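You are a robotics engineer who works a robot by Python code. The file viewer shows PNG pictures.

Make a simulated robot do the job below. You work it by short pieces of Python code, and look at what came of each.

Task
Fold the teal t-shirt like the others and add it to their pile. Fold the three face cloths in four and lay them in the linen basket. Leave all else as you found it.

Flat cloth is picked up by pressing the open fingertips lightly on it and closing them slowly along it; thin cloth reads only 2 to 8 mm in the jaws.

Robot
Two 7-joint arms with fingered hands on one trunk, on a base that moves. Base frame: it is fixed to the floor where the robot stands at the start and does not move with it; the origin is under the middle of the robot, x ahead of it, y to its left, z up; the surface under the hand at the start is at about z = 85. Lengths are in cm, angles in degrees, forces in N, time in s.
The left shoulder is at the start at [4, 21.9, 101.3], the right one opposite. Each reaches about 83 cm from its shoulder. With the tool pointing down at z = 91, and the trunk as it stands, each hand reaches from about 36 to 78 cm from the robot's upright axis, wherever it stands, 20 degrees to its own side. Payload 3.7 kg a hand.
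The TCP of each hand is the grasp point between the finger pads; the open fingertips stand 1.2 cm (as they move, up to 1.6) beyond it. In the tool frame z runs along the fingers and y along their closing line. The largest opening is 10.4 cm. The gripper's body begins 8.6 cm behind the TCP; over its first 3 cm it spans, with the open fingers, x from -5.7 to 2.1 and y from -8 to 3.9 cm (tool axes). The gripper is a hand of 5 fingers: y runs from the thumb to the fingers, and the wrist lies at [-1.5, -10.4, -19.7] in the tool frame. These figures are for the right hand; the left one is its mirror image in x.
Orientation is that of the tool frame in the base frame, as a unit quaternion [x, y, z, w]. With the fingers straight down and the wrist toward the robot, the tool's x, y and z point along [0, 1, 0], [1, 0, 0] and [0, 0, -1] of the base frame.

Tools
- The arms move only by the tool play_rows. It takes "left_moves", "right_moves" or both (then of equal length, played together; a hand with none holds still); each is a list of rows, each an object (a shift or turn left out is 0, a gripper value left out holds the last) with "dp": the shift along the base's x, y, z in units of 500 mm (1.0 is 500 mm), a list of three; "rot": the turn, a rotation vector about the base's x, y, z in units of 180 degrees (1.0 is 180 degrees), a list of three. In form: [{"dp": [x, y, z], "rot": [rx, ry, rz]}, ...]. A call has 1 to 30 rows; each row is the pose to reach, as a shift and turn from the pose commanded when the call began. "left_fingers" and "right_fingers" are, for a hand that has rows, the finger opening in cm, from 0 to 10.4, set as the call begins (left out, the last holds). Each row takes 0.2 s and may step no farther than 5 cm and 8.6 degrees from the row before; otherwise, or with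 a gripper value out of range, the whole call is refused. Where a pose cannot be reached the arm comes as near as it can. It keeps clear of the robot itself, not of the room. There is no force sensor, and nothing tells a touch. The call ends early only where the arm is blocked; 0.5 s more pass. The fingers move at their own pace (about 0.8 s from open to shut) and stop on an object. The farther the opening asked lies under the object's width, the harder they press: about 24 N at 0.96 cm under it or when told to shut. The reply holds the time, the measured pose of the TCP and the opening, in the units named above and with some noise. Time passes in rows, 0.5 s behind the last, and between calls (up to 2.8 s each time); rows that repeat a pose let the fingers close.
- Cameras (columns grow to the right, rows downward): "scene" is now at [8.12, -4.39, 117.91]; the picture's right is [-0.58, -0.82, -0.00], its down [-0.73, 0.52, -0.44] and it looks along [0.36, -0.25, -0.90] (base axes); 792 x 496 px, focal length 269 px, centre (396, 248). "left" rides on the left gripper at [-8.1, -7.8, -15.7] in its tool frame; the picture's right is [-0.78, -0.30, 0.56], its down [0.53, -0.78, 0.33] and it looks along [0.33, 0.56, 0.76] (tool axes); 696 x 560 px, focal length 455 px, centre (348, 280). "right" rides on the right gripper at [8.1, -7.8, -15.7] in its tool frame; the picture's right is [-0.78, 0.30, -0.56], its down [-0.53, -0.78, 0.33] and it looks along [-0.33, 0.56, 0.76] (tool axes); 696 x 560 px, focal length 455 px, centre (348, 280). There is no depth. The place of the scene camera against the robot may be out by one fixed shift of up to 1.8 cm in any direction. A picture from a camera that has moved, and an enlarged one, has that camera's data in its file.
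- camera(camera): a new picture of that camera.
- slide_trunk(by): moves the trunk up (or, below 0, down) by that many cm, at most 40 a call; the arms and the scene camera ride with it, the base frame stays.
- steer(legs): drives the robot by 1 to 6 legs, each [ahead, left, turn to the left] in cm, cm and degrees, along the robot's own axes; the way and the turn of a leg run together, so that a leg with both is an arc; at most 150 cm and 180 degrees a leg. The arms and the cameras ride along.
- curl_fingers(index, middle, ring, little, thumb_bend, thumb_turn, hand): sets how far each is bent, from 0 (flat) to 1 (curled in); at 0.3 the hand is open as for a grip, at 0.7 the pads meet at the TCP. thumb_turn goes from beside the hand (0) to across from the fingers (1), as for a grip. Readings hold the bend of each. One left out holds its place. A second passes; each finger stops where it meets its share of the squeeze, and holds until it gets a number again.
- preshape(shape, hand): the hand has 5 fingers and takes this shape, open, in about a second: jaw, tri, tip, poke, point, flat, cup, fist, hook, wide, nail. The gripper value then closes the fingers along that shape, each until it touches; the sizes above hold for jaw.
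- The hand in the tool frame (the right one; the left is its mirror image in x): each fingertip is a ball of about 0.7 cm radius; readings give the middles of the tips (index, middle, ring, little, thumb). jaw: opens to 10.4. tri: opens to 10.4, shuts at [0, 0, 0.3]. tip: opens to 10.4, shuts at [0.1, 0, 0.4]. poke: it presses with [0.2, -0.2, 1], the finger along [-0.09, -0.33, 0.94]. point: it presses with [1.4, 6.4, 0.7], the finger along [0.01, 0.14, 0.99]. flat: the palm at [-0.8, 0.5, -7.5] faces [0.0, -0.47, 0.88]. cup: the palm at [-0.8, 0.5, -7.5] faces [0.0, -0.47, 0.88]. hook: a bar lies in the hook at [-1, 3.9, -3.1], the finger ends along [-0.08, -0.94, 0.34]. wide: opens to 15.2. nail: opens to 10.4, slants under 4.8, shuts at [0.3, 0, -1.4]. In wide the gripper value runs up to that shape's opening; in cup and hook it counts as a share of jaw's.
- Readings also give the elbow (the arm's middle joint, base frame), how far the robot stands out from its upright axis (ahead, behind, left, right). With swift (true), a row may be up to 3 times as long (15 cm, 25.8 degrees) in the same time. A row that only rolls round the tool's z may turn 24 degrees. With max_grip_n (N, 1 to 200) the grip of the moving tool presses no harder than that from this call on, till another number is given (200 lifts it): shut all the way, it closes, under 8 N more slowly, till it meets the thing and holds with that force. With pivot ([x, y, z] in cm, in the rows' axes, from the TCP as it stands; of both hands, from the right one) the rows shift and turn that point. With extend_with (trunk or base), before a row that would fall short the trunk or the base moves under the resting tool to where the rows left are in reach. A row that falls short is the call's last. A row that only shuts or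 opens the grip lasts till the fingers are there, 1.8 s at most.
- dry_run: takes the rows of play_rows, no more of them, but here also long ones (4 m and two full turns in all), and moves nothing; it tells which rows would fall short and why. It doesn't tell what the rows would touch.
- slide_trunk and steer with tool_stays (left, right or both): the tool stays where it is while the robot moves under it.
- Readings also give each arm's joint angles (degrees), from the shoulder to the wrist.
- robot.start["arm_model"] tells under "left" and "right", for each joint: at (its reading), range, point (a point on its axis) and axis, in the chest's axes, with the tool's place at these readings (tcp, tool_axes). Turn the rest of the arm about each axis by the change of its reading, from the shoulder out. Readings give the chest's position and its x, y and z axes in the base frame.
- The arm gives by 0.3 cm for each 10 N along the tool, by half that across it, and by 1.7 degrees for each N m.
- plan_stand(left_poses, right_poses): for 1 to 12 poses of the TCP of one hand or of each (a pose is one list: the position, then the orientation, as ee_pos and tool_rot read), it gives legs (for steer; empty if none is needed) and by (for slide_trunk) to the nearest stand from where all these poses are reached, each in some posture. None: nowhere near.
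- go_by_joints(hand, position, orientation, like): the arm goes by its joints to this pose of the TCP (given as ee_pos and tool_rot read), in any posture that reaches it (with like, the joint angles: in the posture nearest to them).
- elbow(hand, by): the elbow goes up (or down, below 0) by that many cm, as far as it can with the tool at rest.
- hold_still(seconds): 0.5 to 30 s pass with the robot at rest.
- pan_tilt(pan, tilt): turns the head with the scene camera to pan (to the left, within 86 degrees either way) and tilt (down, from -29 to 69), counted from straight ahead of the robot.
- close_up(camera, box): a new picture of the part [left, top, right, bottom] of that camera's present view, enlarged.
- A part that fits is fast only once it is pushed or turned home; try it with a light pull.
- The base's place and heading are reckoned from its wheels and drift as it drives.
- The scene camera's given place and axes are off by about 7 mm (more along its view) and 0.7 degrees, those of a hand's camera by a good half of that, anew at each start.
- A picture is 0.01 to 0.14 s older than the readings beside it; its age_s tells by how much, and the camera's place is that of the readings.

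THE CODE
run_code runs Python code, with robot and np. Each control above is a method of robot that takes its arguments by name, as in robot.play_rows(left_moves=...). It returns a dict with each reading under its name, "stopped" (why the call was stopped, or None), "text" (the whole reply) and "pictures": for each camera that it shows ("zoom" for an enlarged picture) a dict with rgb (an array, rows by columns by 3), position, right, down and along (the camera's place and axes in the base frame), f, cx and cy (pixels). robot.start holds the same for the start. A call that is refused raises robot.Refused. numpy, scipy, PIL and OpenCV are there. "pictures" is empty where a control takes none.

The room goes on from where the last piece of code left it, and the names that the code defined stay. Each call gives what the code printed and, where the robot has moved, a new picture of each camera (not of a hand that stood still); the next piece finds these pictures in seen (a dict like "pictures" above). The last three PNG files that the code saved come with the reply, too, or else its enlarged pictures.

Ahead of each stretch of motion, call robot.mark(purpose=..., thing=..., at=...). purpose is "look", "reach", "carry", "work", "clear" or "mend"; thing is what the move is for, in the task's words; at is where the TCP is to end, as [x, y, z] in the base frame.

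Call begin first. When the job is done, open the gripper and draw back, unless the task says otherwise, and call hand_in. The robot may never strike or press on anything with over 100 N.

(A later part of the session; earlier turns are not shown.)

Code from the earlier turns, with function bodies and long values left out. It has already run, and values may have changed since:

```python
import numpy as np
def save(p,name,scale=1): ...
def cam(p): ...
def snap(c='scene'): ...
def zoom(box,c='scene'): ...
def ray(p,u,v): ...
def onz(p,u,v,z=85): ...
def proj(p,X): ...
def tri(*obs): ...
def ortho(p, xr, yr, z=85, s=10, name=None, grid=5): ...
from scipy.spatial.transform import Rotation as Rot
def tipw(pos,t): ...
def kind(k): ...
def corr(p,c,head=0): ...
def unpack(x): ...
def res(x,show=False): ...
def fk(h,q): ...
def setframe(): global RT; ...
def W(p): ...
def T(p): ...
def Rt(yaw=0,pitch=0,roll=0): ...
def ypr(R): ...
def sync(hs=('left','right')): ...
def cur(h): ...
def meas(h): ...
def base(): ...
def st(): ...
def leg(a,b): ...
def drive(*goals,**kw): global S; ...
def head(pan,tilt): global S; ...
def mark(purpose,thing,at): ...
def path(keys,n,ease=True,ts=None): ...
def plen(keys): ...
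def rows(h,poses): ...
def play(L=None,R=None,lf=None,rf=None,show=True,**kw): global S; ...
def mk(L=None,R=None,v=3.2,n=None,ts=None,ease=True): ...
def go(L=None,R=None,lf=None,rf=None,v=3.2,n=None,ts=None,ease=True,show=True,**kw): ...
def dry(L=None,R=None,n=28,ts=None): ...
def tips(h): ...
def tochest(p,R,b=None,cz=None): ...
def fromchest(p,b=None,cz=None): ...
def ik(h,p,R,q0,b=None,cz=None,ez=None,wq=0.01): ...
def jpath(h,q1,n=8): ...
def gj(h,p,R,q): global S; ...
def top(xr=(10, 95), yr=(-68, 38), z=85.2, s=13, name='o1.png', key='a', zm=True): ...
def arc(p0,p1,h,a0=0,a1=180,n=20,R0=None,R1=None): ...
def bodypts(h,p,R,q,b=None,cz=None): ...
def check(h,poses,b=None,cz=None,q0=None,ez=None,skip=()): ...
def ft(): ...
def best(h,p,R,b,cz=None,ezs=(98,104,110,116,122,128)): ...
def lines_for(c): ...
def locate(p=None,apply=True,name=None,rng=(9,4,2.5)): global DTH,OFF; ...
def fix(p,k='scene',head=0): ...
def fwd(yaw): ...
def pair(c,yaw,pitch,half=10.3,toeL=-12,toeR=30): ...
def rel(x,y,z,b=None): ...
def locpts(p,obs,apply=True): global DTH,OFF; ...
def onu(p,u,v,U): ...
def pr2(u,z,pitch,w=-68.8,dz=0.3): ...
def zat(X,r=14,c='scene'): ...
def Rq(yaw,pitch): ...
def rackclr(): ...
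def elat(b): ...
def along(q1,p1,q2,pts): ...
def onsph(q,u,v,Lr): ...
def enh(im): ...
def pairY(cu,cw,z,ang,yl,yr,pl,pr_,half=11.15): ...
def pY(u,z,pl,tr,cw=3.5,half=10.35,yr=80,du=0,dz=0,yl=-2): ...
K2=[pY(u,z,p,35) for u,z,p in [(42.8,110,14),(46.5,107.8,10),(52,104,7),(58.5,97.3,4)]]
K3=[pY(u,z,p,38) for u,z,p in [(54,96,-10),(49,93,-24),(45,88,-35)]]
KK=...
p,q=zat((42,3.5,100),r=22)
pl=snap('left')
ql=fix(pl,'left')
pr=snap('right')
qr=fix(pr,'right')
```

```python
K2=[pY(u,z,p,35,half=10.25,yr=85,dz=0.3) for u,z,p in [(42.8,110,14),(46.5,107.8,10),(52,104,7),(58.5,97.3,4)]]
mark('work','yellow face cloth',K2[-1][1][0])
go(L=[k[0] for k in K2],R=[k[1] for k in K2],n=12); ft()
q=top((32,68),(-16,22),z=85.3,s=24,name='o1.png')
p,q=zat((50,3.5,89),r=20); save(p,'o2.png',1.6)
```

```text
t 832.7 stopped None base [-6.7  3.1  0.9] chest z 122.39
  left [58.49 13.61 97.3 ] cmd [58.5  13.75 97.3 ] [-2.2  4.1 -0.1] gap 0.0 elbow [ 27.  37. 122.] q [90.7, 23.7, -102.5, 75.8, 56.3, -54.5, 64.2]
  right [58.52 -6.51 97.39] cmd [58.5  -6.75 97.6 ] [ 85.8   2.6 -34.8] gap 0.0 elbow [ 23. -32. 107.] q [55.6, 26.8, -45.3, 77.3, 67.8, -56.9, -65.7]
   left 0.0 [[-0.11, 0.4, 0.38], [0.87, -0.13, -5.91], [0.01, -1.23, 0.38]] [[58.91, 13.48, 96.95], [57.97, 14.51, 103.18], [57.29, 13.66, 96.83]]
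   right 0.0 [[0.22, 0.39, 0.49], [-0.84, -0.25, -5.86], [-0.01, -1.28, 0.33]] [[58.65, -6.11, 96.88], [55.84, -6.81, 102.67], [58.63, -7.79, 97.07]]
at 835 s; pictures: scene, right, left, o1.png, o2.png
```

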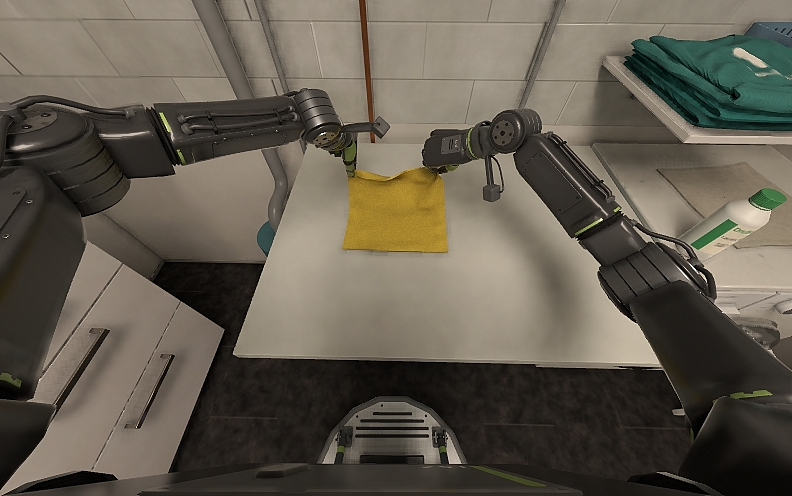

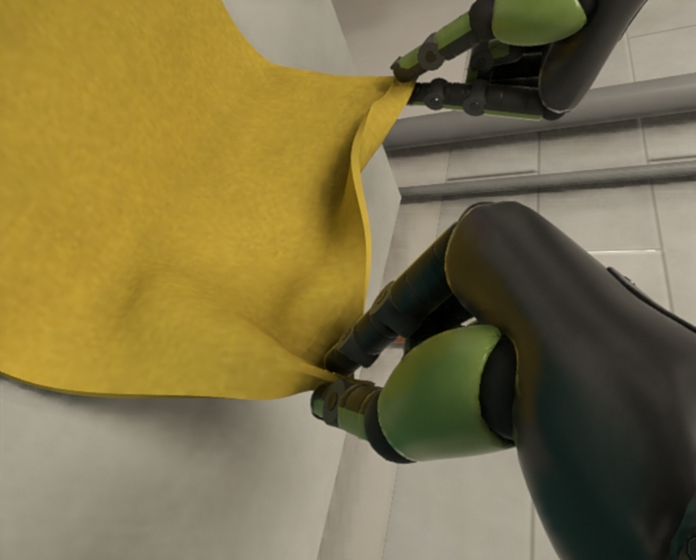

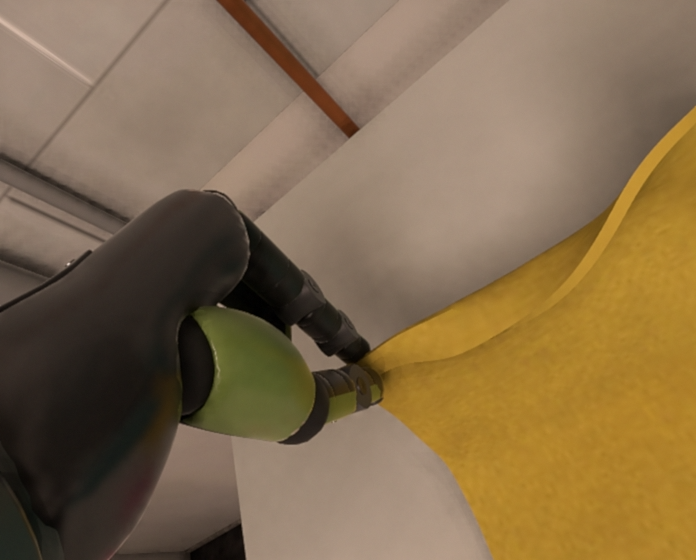

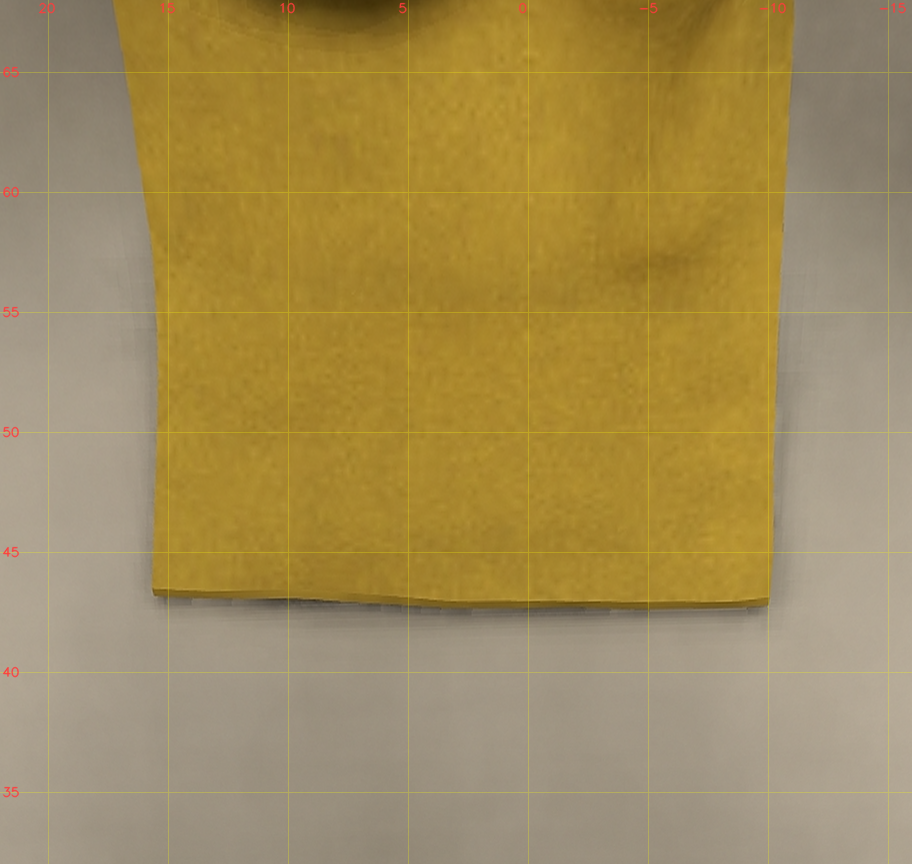

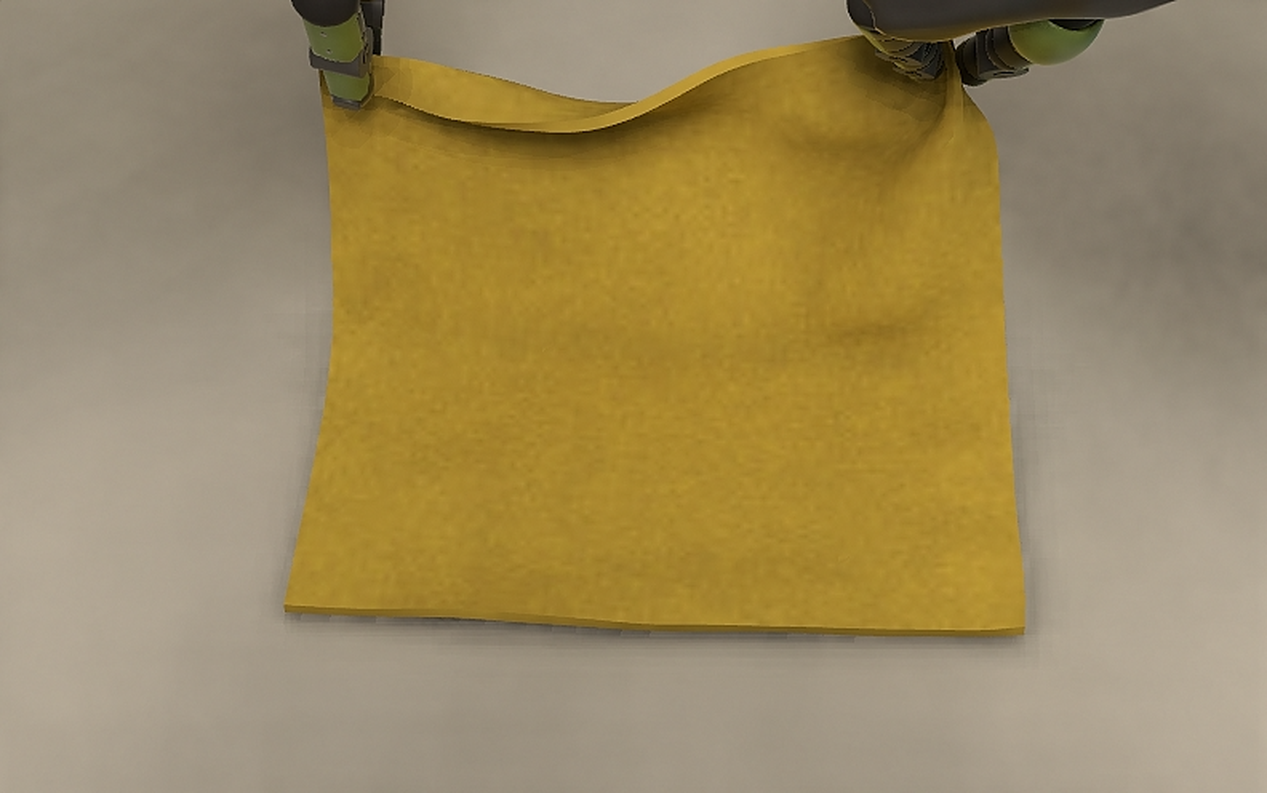

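```python
LK=[((54,13.9,96.2),Rt(-1,-10)),((49.7,14.0,93.2),Rt(0,-24)),((46.5,14.1,88.2),Rt(0,-35))]
RK=[((53.8,-6.6,96.5),Rq(86,38)),((49.3,-6.6,93.6),Rq(87,42)),((46.0,-6.6,88.8),Rq(87,45))]
LK=[(np.array(a,float),b) for a,b in LK];RK=[(np.array(a,float),b) for a,b in RK]
check('left',LK);check('right',RK); dry(L=LK,R=RK,n=11)
```

```text
left [54.  13.9 96.2] [ -1. -10.  -0.] q [90, 23, -100, 73, 71, -63, 55] err 0.0 lim 46 el [27, 36, 122] (np.float64(18.8), 'palm', 'table')
left [49.7 14.  93.2] [  0. -24.   0.] q [87, 21, -99, 69, 81, -71, 50] err 0.0 lim 44 el [27, 35, 121] (np.float64(14.9), 'palm', 'table')
left [46.5 14.1 88.2] [  0. -35.   0.] q [81, 18, -99, 62, 87, -75, 44] err 0.0 lim 40 el [27, 34, 118] (np.float64(8.7), 'palm', 'table')
right [53.8 -6.6 96.5] [ 86.8   2.5 -37.9] q [48, 32, -45, 91, 63, -54, -61] err 0.0 lim 53 el [20, -34, 105] (np.float64(14.3), 'elbow', 'table')
right [49.3 -6.6 93.6] [ 87.8   2.  -42. ] q [39, 37, -45, 102, 55, -49, -57] err 0.0 lim 42 el [16, -36, 103] (np.float64(11.6), 'cam', 'table')
right [46.  -6.6 88.8] [ 87.9   2.1 -45. ] q [28, 38, -45, 106, 46, -41, -56] err 0.0 lim 38 el [12, -37, 101] (np.float64(5.9), 'cam', 'table')
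every row is in reach
left fingertips at the last pose, as now bent (base frame): [[44.4, 19.7, 87.7], [47.3, 21.1, 93.2], [47.4, 22.8, 93.9], [47.3, 24.0, 94.4], [43.0, 19.8, 88.6]]
right fingertips at the last pose, as now bent (base frame): [[46.4, -0.1, 88.3], [42.8, -1.2, 93.5], [43.5, -1.4, 95.2], [44.1, -1.5, 96.3], [46.7, -1.8, 88.4]]
at 839 s; pictures: scene
```

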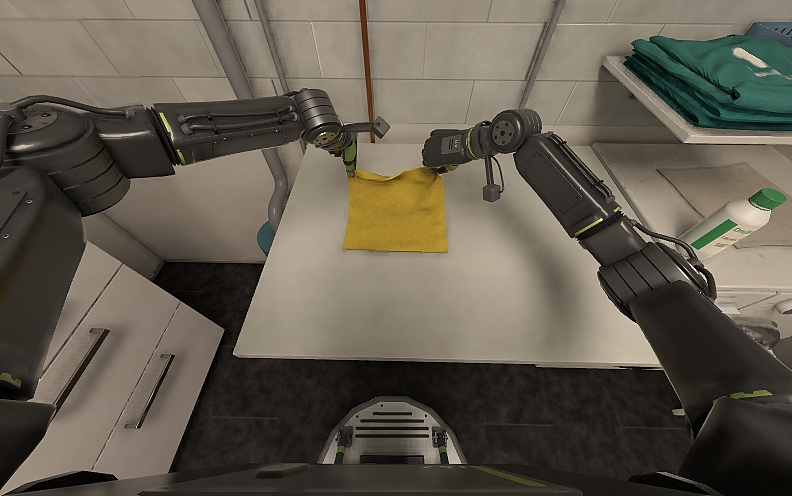

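```python
mark('work','yellow face cloth',RK[-1][0])
go(L=LK,R=RK,n=11); ft()
q=top((36,62),(-16,22),z=85.8,s=26,name='o1.png')
p,q=zat((48,3.5,87),r=17); save(p,'o2.png',1.7)
```

```text
t 842.5 stopped None base [-6.7  3.1  0.9] chest z 122.39
  left [46.6  14.08 88.45] cmd [46.5 14.1 88.2] [ -0.1 -34.8   0.2] gap 0.0 elbow [ 27.  34. 118.] q [82.5, 18.7, -100.2, 63.1, 87.5, -74.0, 44.3]
  right [46.12 -6.4  88.77] cmd [46.  -6.6 88.8] [ 87.7   2.2 -44.6] gap 0.0 elbow [ 12. -38. 101.] q [29.4, 39.2, -46.4, 107.2, 45.0, -41.2, -53.5]
   left 0.0 [[-0.23, 0.34, 0.37], [0.87, -0.13, -5.91], [-0.1, -1.3, 0.43]] [[46.67, 13.85, 87.95], [49.87, 14.92, 93.38], [45.29, 13.98, 88.84]]
   right 0.0 [[0.22, 0.39, 0.49], [-0.84, -0.25, -5.86], [-0.04, -1.24, 0.41]] [[46.32, -6.0, 88.28], [42.59, -6.69, 93.52], [46.38, -7.64, 88.46]]
at 844 s; pictures: scene, right, left, o1.png, o2.png
```

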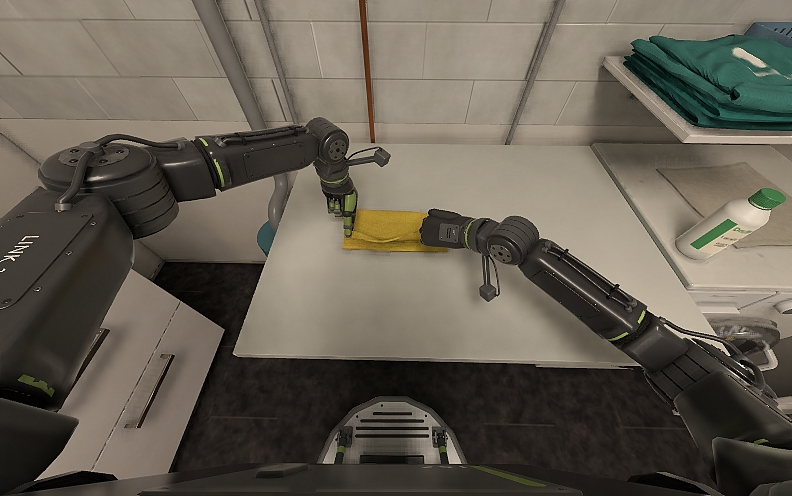

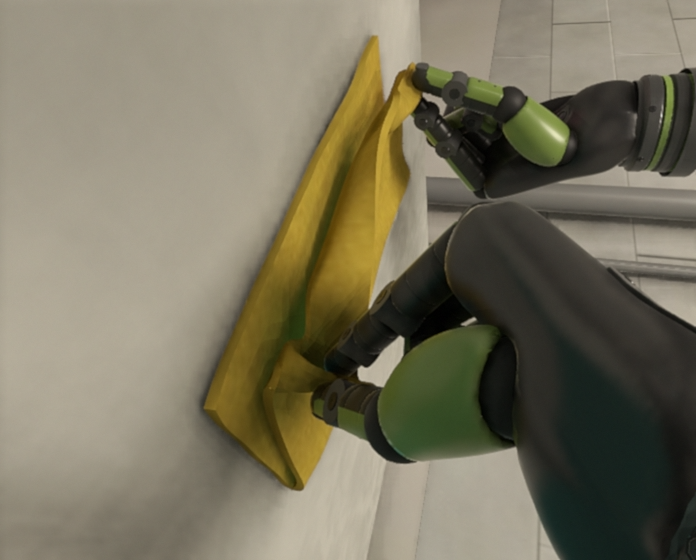

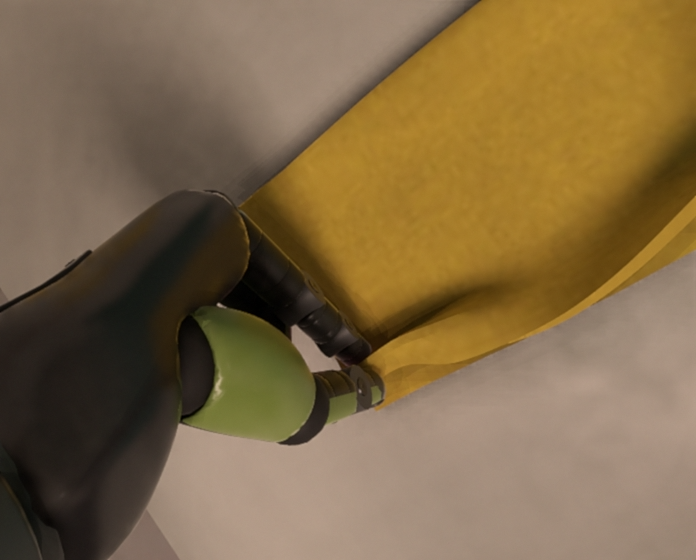

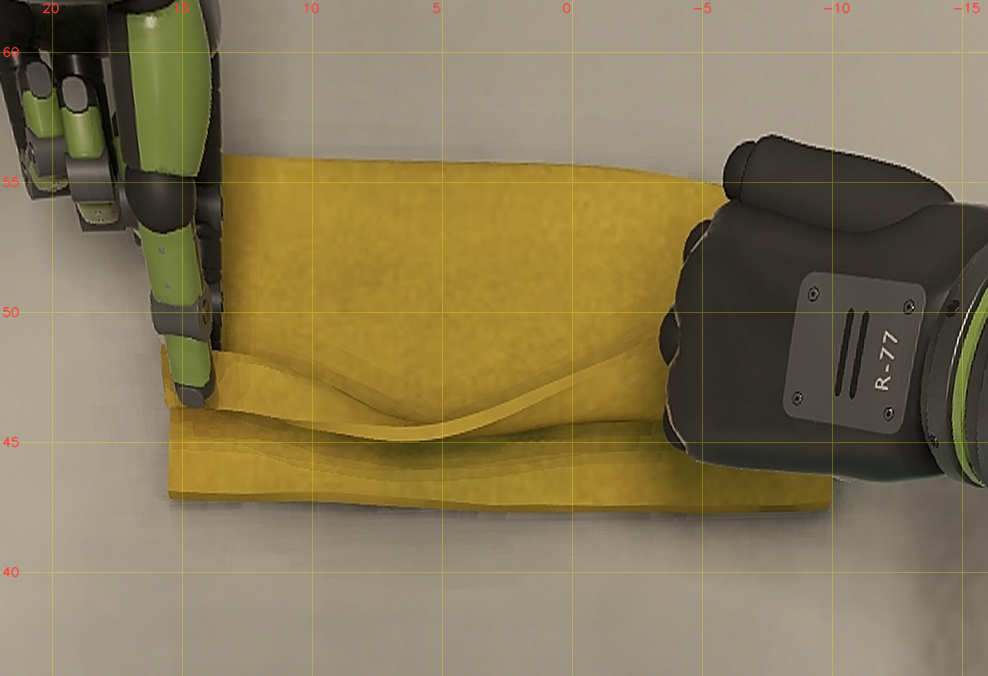

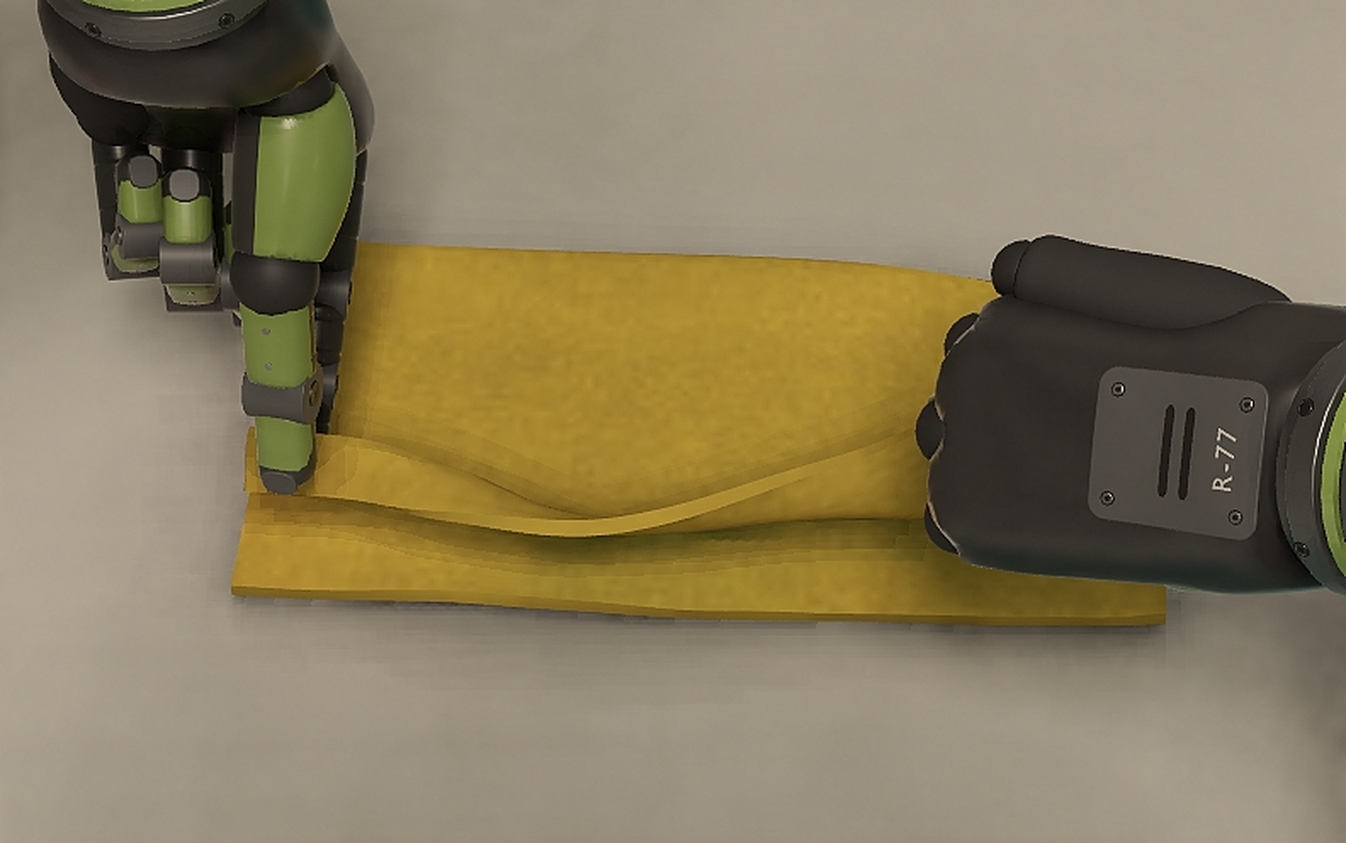

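```python
pr=zoom([180,300,420,520],'right');qr=fix(pr,'right');save(pr,'o1.png',1.5)
q0=fix(snap('right'),'right')
for z in (85.2,85.5,85.8): print(z,np.round(onz(q0,299,488,z),1),np.round(onz(q0,206,408,z),1))
for px in [(268,390),(290,345),(305,345)]:
    r_=ray(q0,*px) if False else None
ql=fix(snap('left'),'left'); print(np.round(onz(ql,243,203,85.7),1),np.round(onz(ql,480,0,85.7),1))
```

```text
85.2 [55.7 -9.5 85.2] [43.  -9.5 85.2]
85.5 [54.8 -9.6 85.5] [42.5 -9.7 85.5]
85.8 [53.8 -9.7 85.8] [42.  -9.8 85.8]
[55.7 15.3 85.7] [55.7  1.9 85.7]
at 844 s; pictures: o1.png
```

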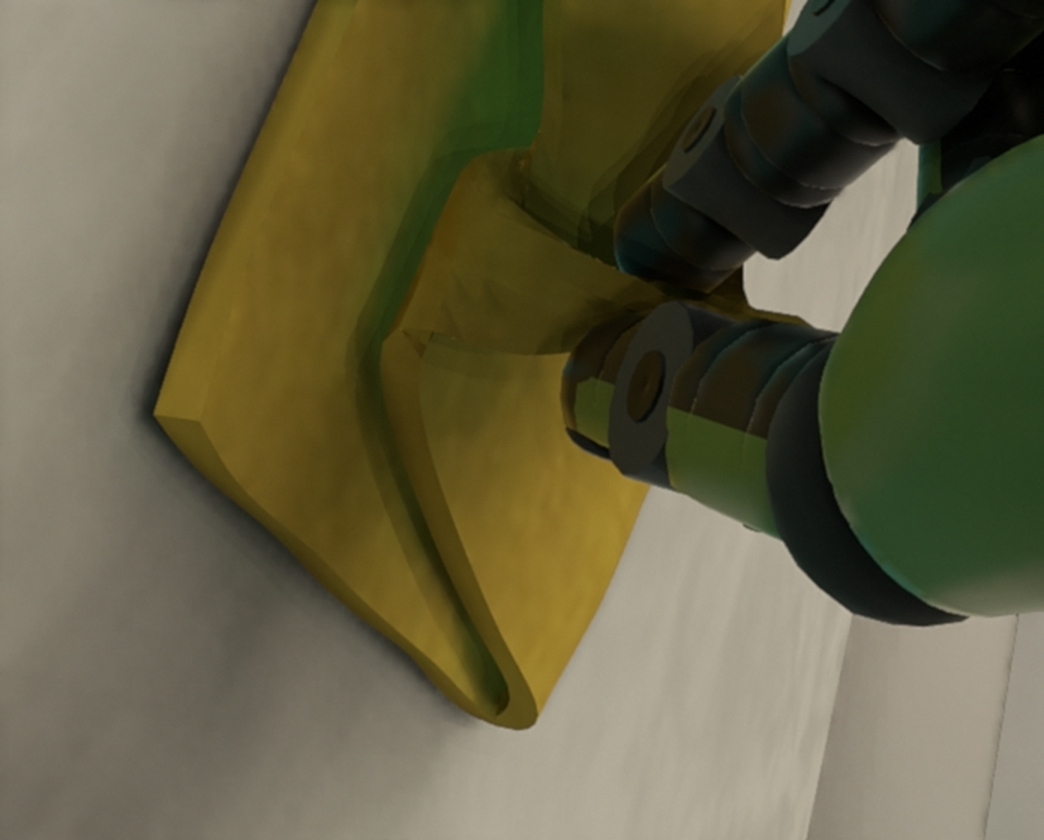

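```python
mark('clear','yellow face cloth',(44,-5,97))
go(L=[((46.9,14.1,89.6),Rt(0,-33))],R=[((45.4,-6.6,89.8),Rq(87,44))],lf=2.8,rf=2.8,n=4,ease=False,show=False)
LK=[((47.3,15.5,93.5),Rt(-3,-24)),((43,26,101),Rt(-12,5))]
RK=[((43.5,-6.8,93),Rq(87,38)),((46.5,-4,98),Rq(88,16))]
go(L=LK,R=RK,n=9,ts=[0,3.5,10]); ft()
q=top((36,62),(-16,22),z=85.8,s=26,name='o1.png')
p,q=zat((48,3.5,87),r=17); save(p,'o2.png',1.7)
```

```text
t 848.7 stopped None base [-6.7  3.1  0.9] chest z 122.25
  left [ 43.04  26.18 101.1 ] cmd [ 43.  26. 101.] [-12.    5.   -0.1] gap 2.9 elbow [ 13.  52. 123.] q [95.3, 62.7, -101.1, 118.3, 55.7, -54.5, 54.8]
  right [46.44 -3.88 98.08] cmd [46.5 -4.  98. ] [ 88.1   0.4 -16.2] gap 2.89 elbow [ 22. -33. 107.] q [54.0, 30.1, -45.8, 94.3, 72.6, -75.0, -45.9]
   left 2.9 [[0.06, 2.16, 0.39], [0.83, -0.29, -4.71], [0.07, -2.18, 0.37]] [[45.19, 25.78, 100.9], [42.53, 27.15, 105.76], [40.96, 26.69, 100.54]]
   right 2.89 [[-0.02, 2.1, 0.43], [-0.76, -0.38, -4.68], [0.03, -2.21, 0.33]] [[46.65, -1.78, 97.69], [45.85, -4.27, 102.78], [46.43, -6.09, 97.74]]
at 849 s; pictures: scene, right, left, o1.png, o2.png
```

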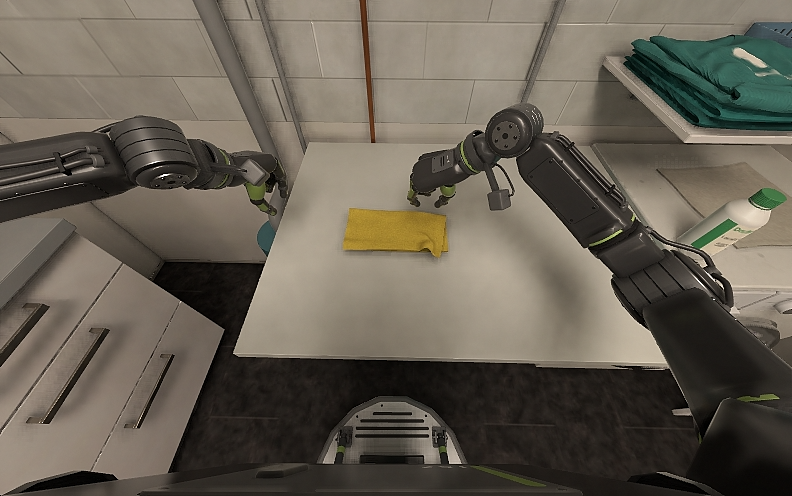

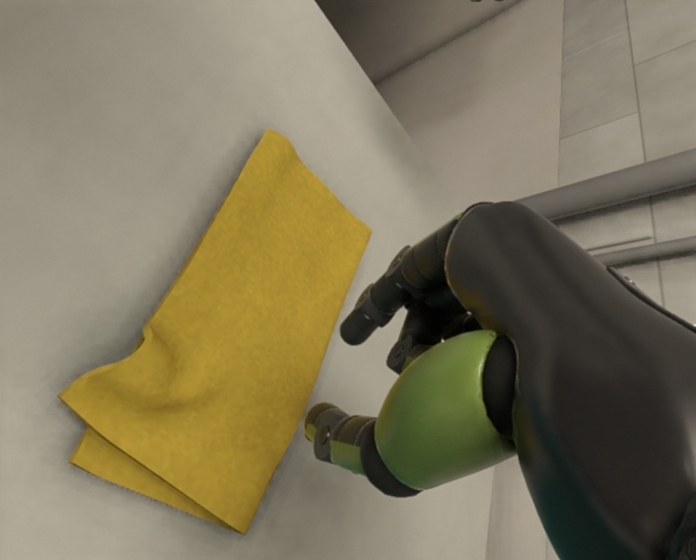

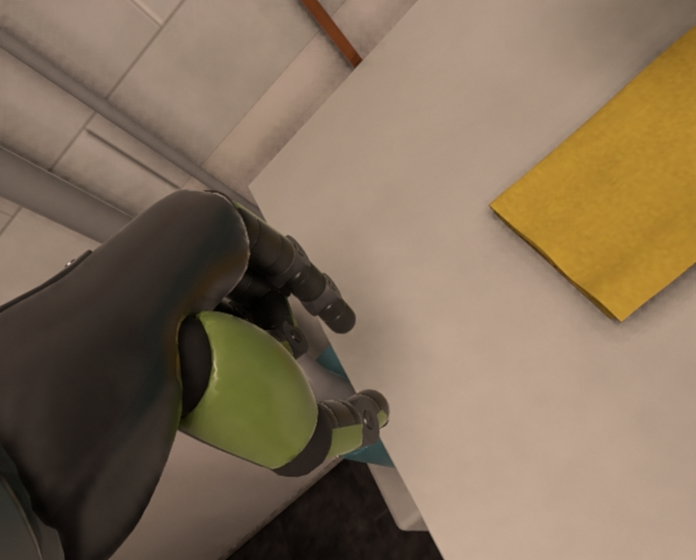

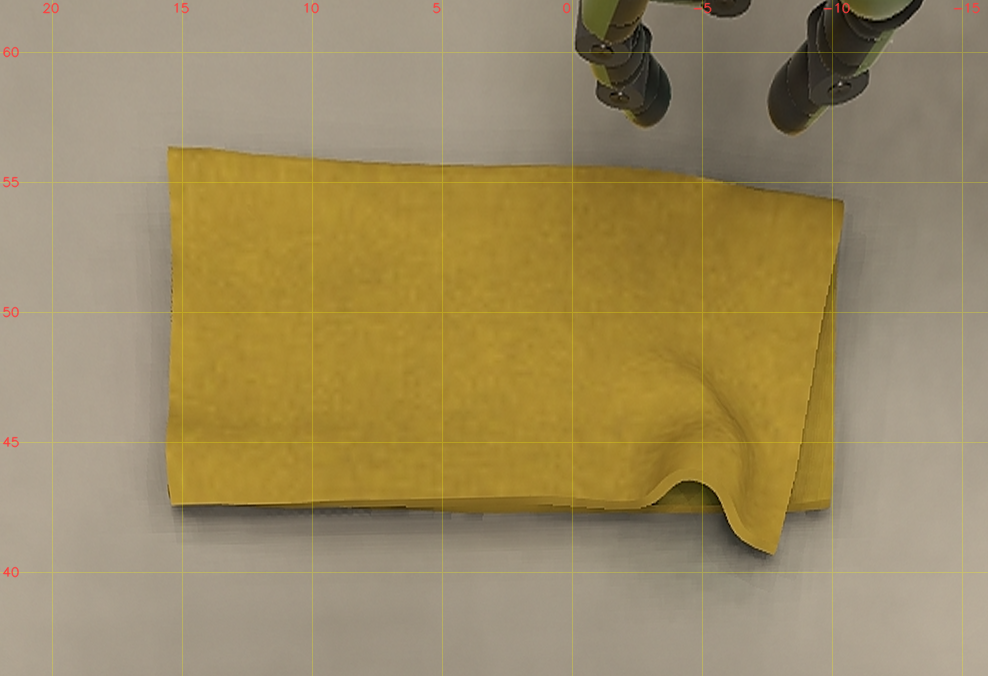

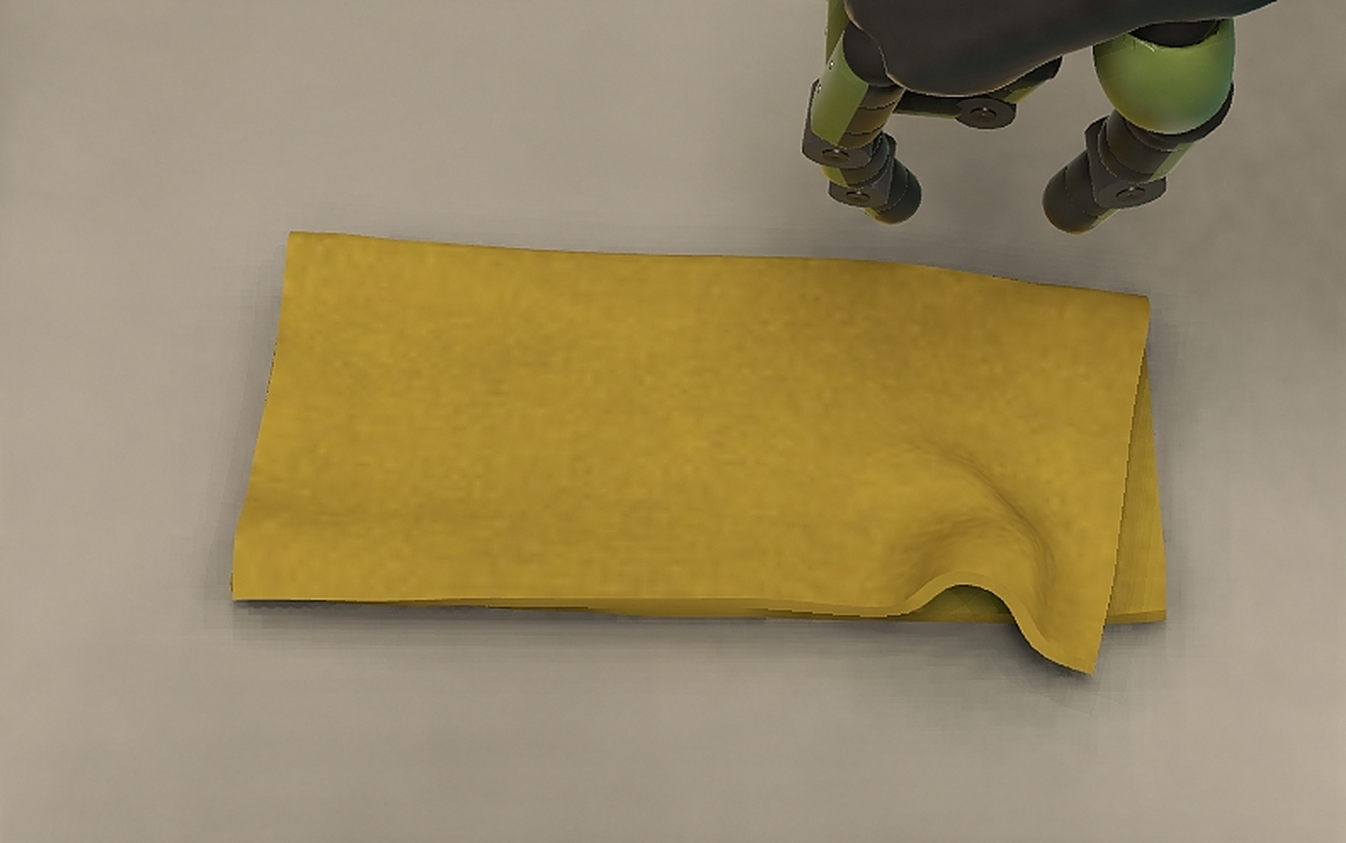

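```python
mark('reach','yellow face cloth',(49.2,2.7,86.7))
RK=[((48.6,0.8,92),Rt(89,1)),((49.15,2.55,88.2),Rt(89,0.7)),((49.15,2.55,86.65),Rt(89,0.7))]
go(R=RK,rf=7.4,n=8,ts=[0,6,10,13]); ft()
p,q=zat((49,2.7,87),r=15); save(p,'o2.png',1.7)
```

```text
t 850.8 stopped None base [-6.7  3.1  0.9] chest z 122.26
  left [ 43.03  26.19 101.11] cmd [ 43.  26. 101.] [-12.    5.   -0.1] gap 2.9 elbow [ 13.  52. 123.] q [95.3, 62.7, -101.1, 118.3, 55.7, -54.5, 54.9]
  right [49.25  2.79 86.72] cmd [49.15  2.55 86.65] [89.3  0.6 -0. ] gap 7.46 elbow [ 25. -23. 106.] q [56.4, 10.3, -50.1, 55.3, 76.9, -73.5, -60.6]
   left 2.9 [[0.06, 2.16, 0.39], [0.83, -0.29, -4.71], [0.07, -2.18, 0.37]] [[45.18, 25.79, 100.91], [42.52, 27.16, 105.77], [40.95, 26.7, 100.55]]
   right 7.46 [[-0.05, 4.36, 0.38], [-0.76, -0.38, -4.68], [-0.06, -4.61, 0.21]] [[49.36, 7.15, 86.38], [50.0, 2.35, 91.4], [49.25, -1.82, 86.46]]
at 851 s; pictures: scene, right, o2.png
```

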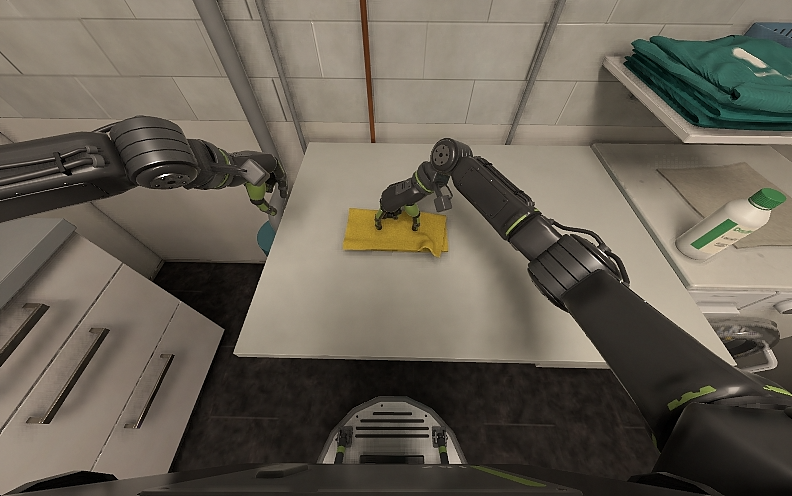

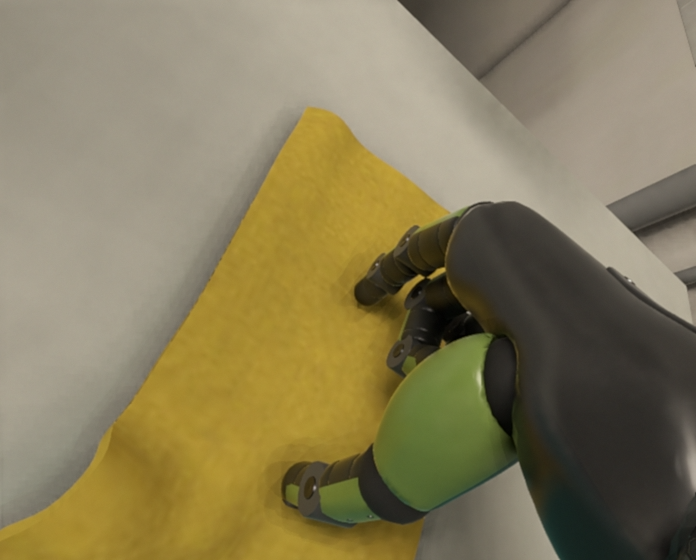

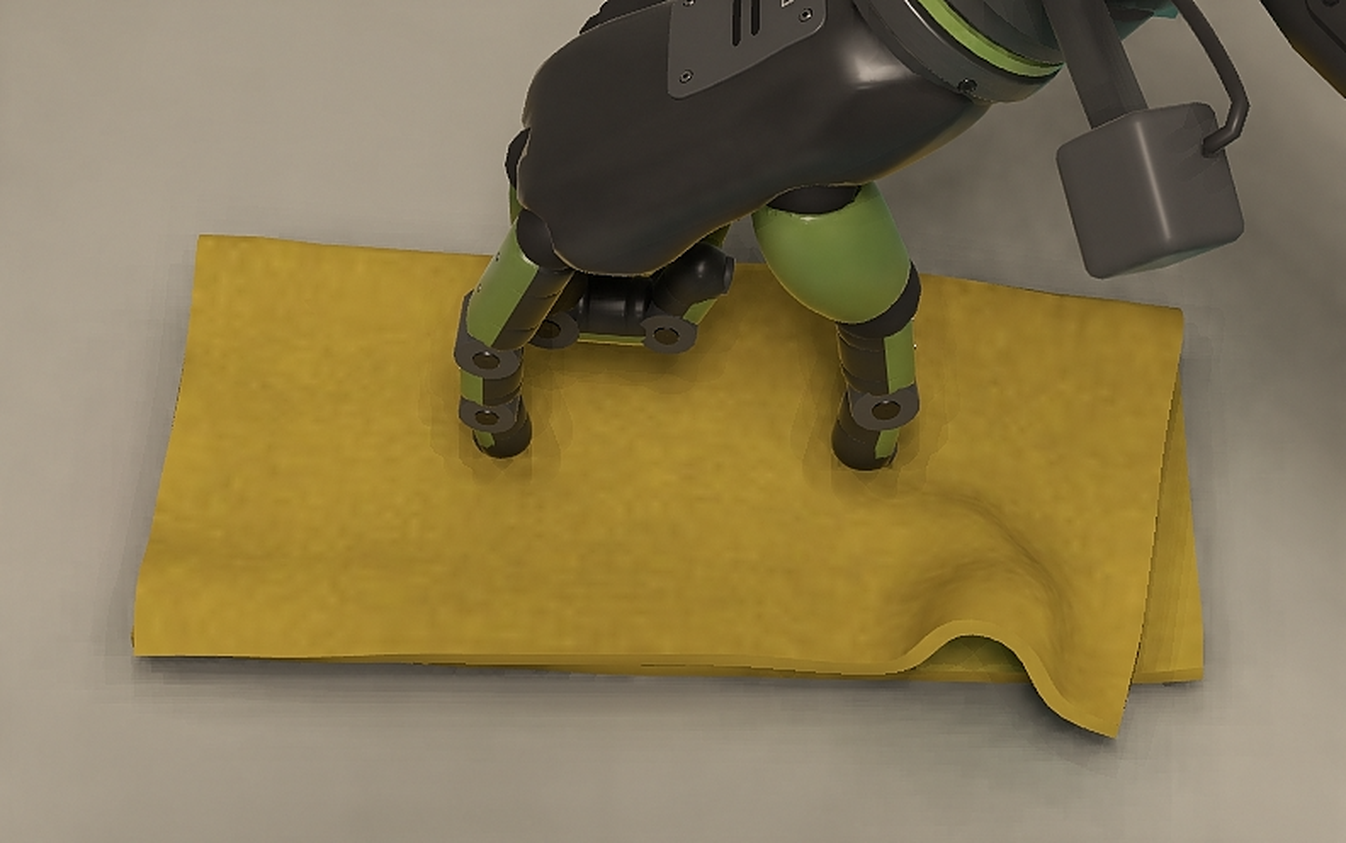

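```python
mark('work','yellow face cloth',(49.2,2.7,86.7))
go(R=[((49.15,2.55,86.68),Rt(89,0.7))],rf=4.6,n=3,ease=False,max_grip_n=7.5); ft()
p,q=zat((49,2.7,87),r=15); save(p,'o2.png',1.7)
```

```text
t 851.9 stopped None base [-6.7  3.1  0.9] chest z 122.25
  left [ 43.04  26.17 101.1 ] cmd [ 43.  26. 101.] [-12.    5.   -0.1] gap 2.9 elbow [ 13.  52. 123.] q [95.3, 62.7, -101.0, 118.3, 55.7, -54.6, 54.9]
  right [49.24  2.67 86.66] cmd [49.15  2.55 86.68] [89.3  0.6 -0. ] gap 3.85 elbow [ 25. -23. 106.] q [56.2, 10.6, -50.1, 55.9, 76.8, -73.6, -60.3]
   left 2.9 [[0.06, 2.16, 0.39], [0.83, -0.29, -4.71], [0.07, -2.18, 0.37]] [[45.19, 25.77, 100.9], [42.52, 27.14, 105.76], [40.96, 26.68, 100.54]]
   right 3.85 [[0.13, 2.15, 0.28], [-0.79, -0.41, -5.15], [0.02, -2.13, 0.24]] [[49.13, 4.82, 86.4], [50.02, 2.2, 91.81], [49.19, 0.54, 86.4]]
at 852 s; pictures: scene, right, o2.png
```

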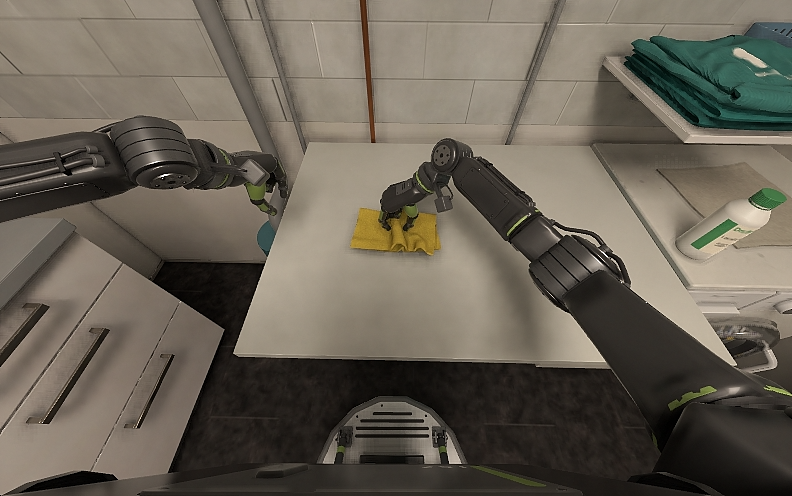

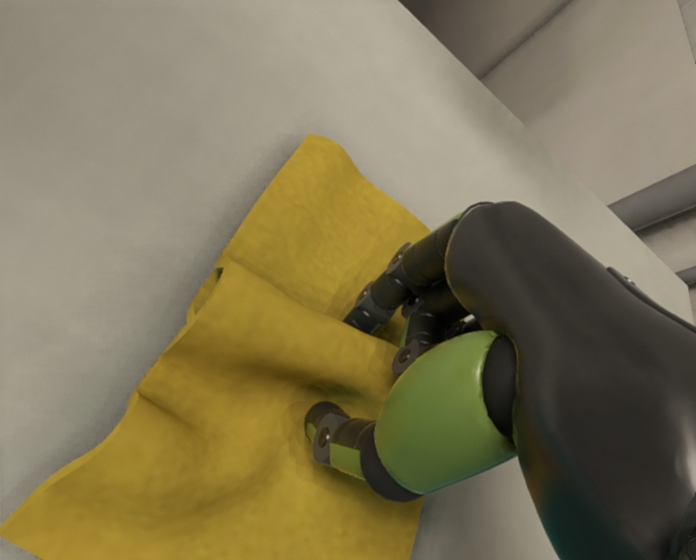

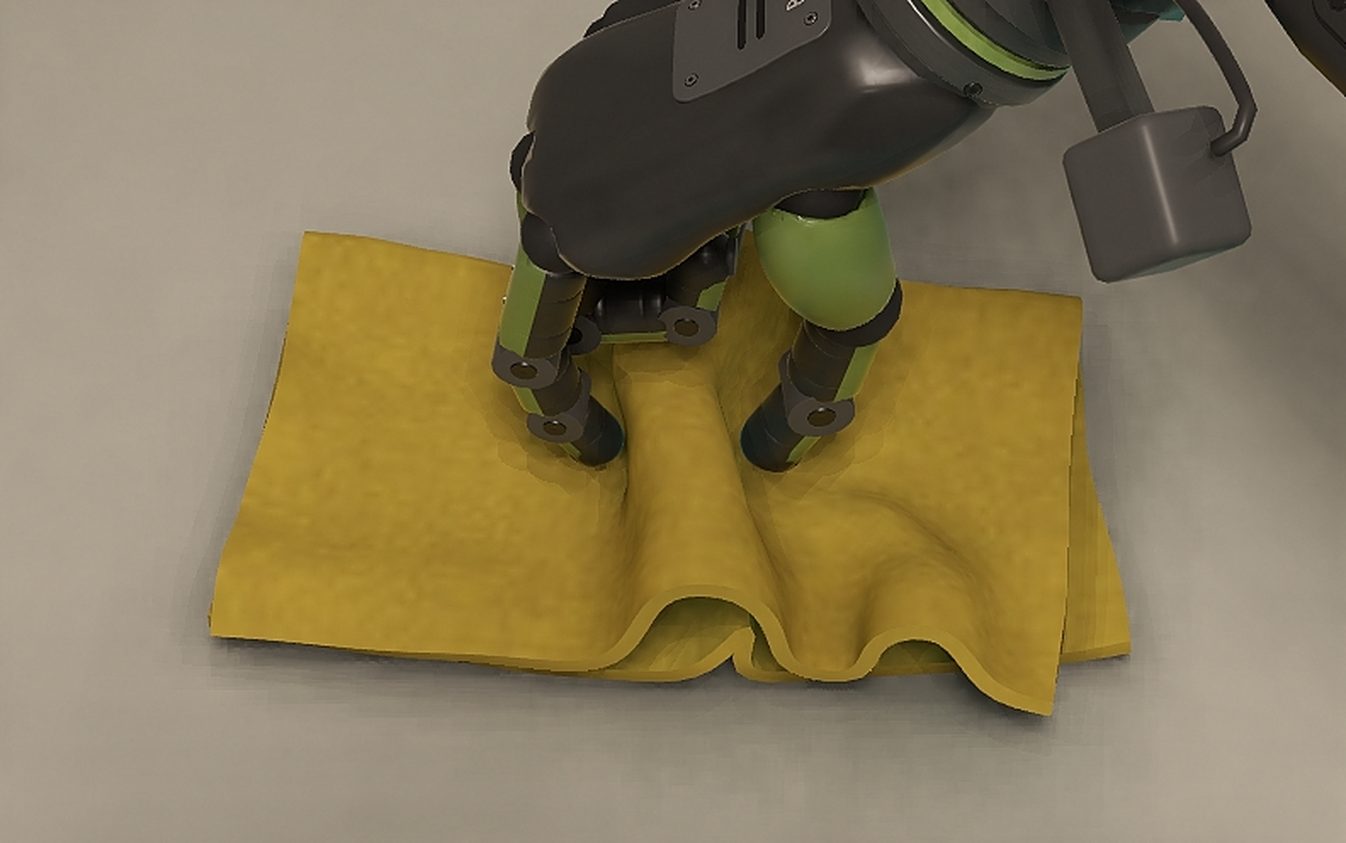

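```python
go(R=[((49.15,2.55,86.72),Rt(89,1.5))],rf=0,n=6,ease=False,max_grip_n=7.5,show=False)
go(R=[((49.15,2.55,87.1),Rt(89,2))],n=2); ft()
p,q=zat((49,2.7,87),r=13); save(p,'o2.png',1.7)
```

```text
t 854.2 stopped None base [-6.7  3.1  0.9] chest z 122.25
  left [ 43.05  26.18 101.09] cmd [ 43.  26. 101.] [-12.    5.   -0.1] gap 2.9 elbow [ 13.  52. 123.] q [95.3, 62.7, -101.0, 118.3, 55.7, -54.6, 54.9]
  right [49.16  2.66 87.01] cmd [49.15  2.55 87.1 ] [89.2  1.5  0.1] gap 1.9 elbow [ 25. -23. 106.] q [55.9, 11.0, -49.5, 56.6, 77.4, -73.8, -60.3]
   left 2.9 [[0.06, 2.16, 0.39], [0.83, -0.29, -4.71], [0.07, -2.18, 0.37]] [[45.2, 25.78, 100.89], [42.54, 27.15, 105.75], [40.97, 26.69, 100.53]]
   right 1.9 [[0.1, 1.29, 0.31], [-0.72, -0.26, -5.84], [0.11, -1.32, 0.26]] [[49.07, 3.96, 86.73], [49.88, 2.23, 92.84], [49.03, 1.35, 86.72]]
at 854 s; pictures: scene, right, o2.png
```

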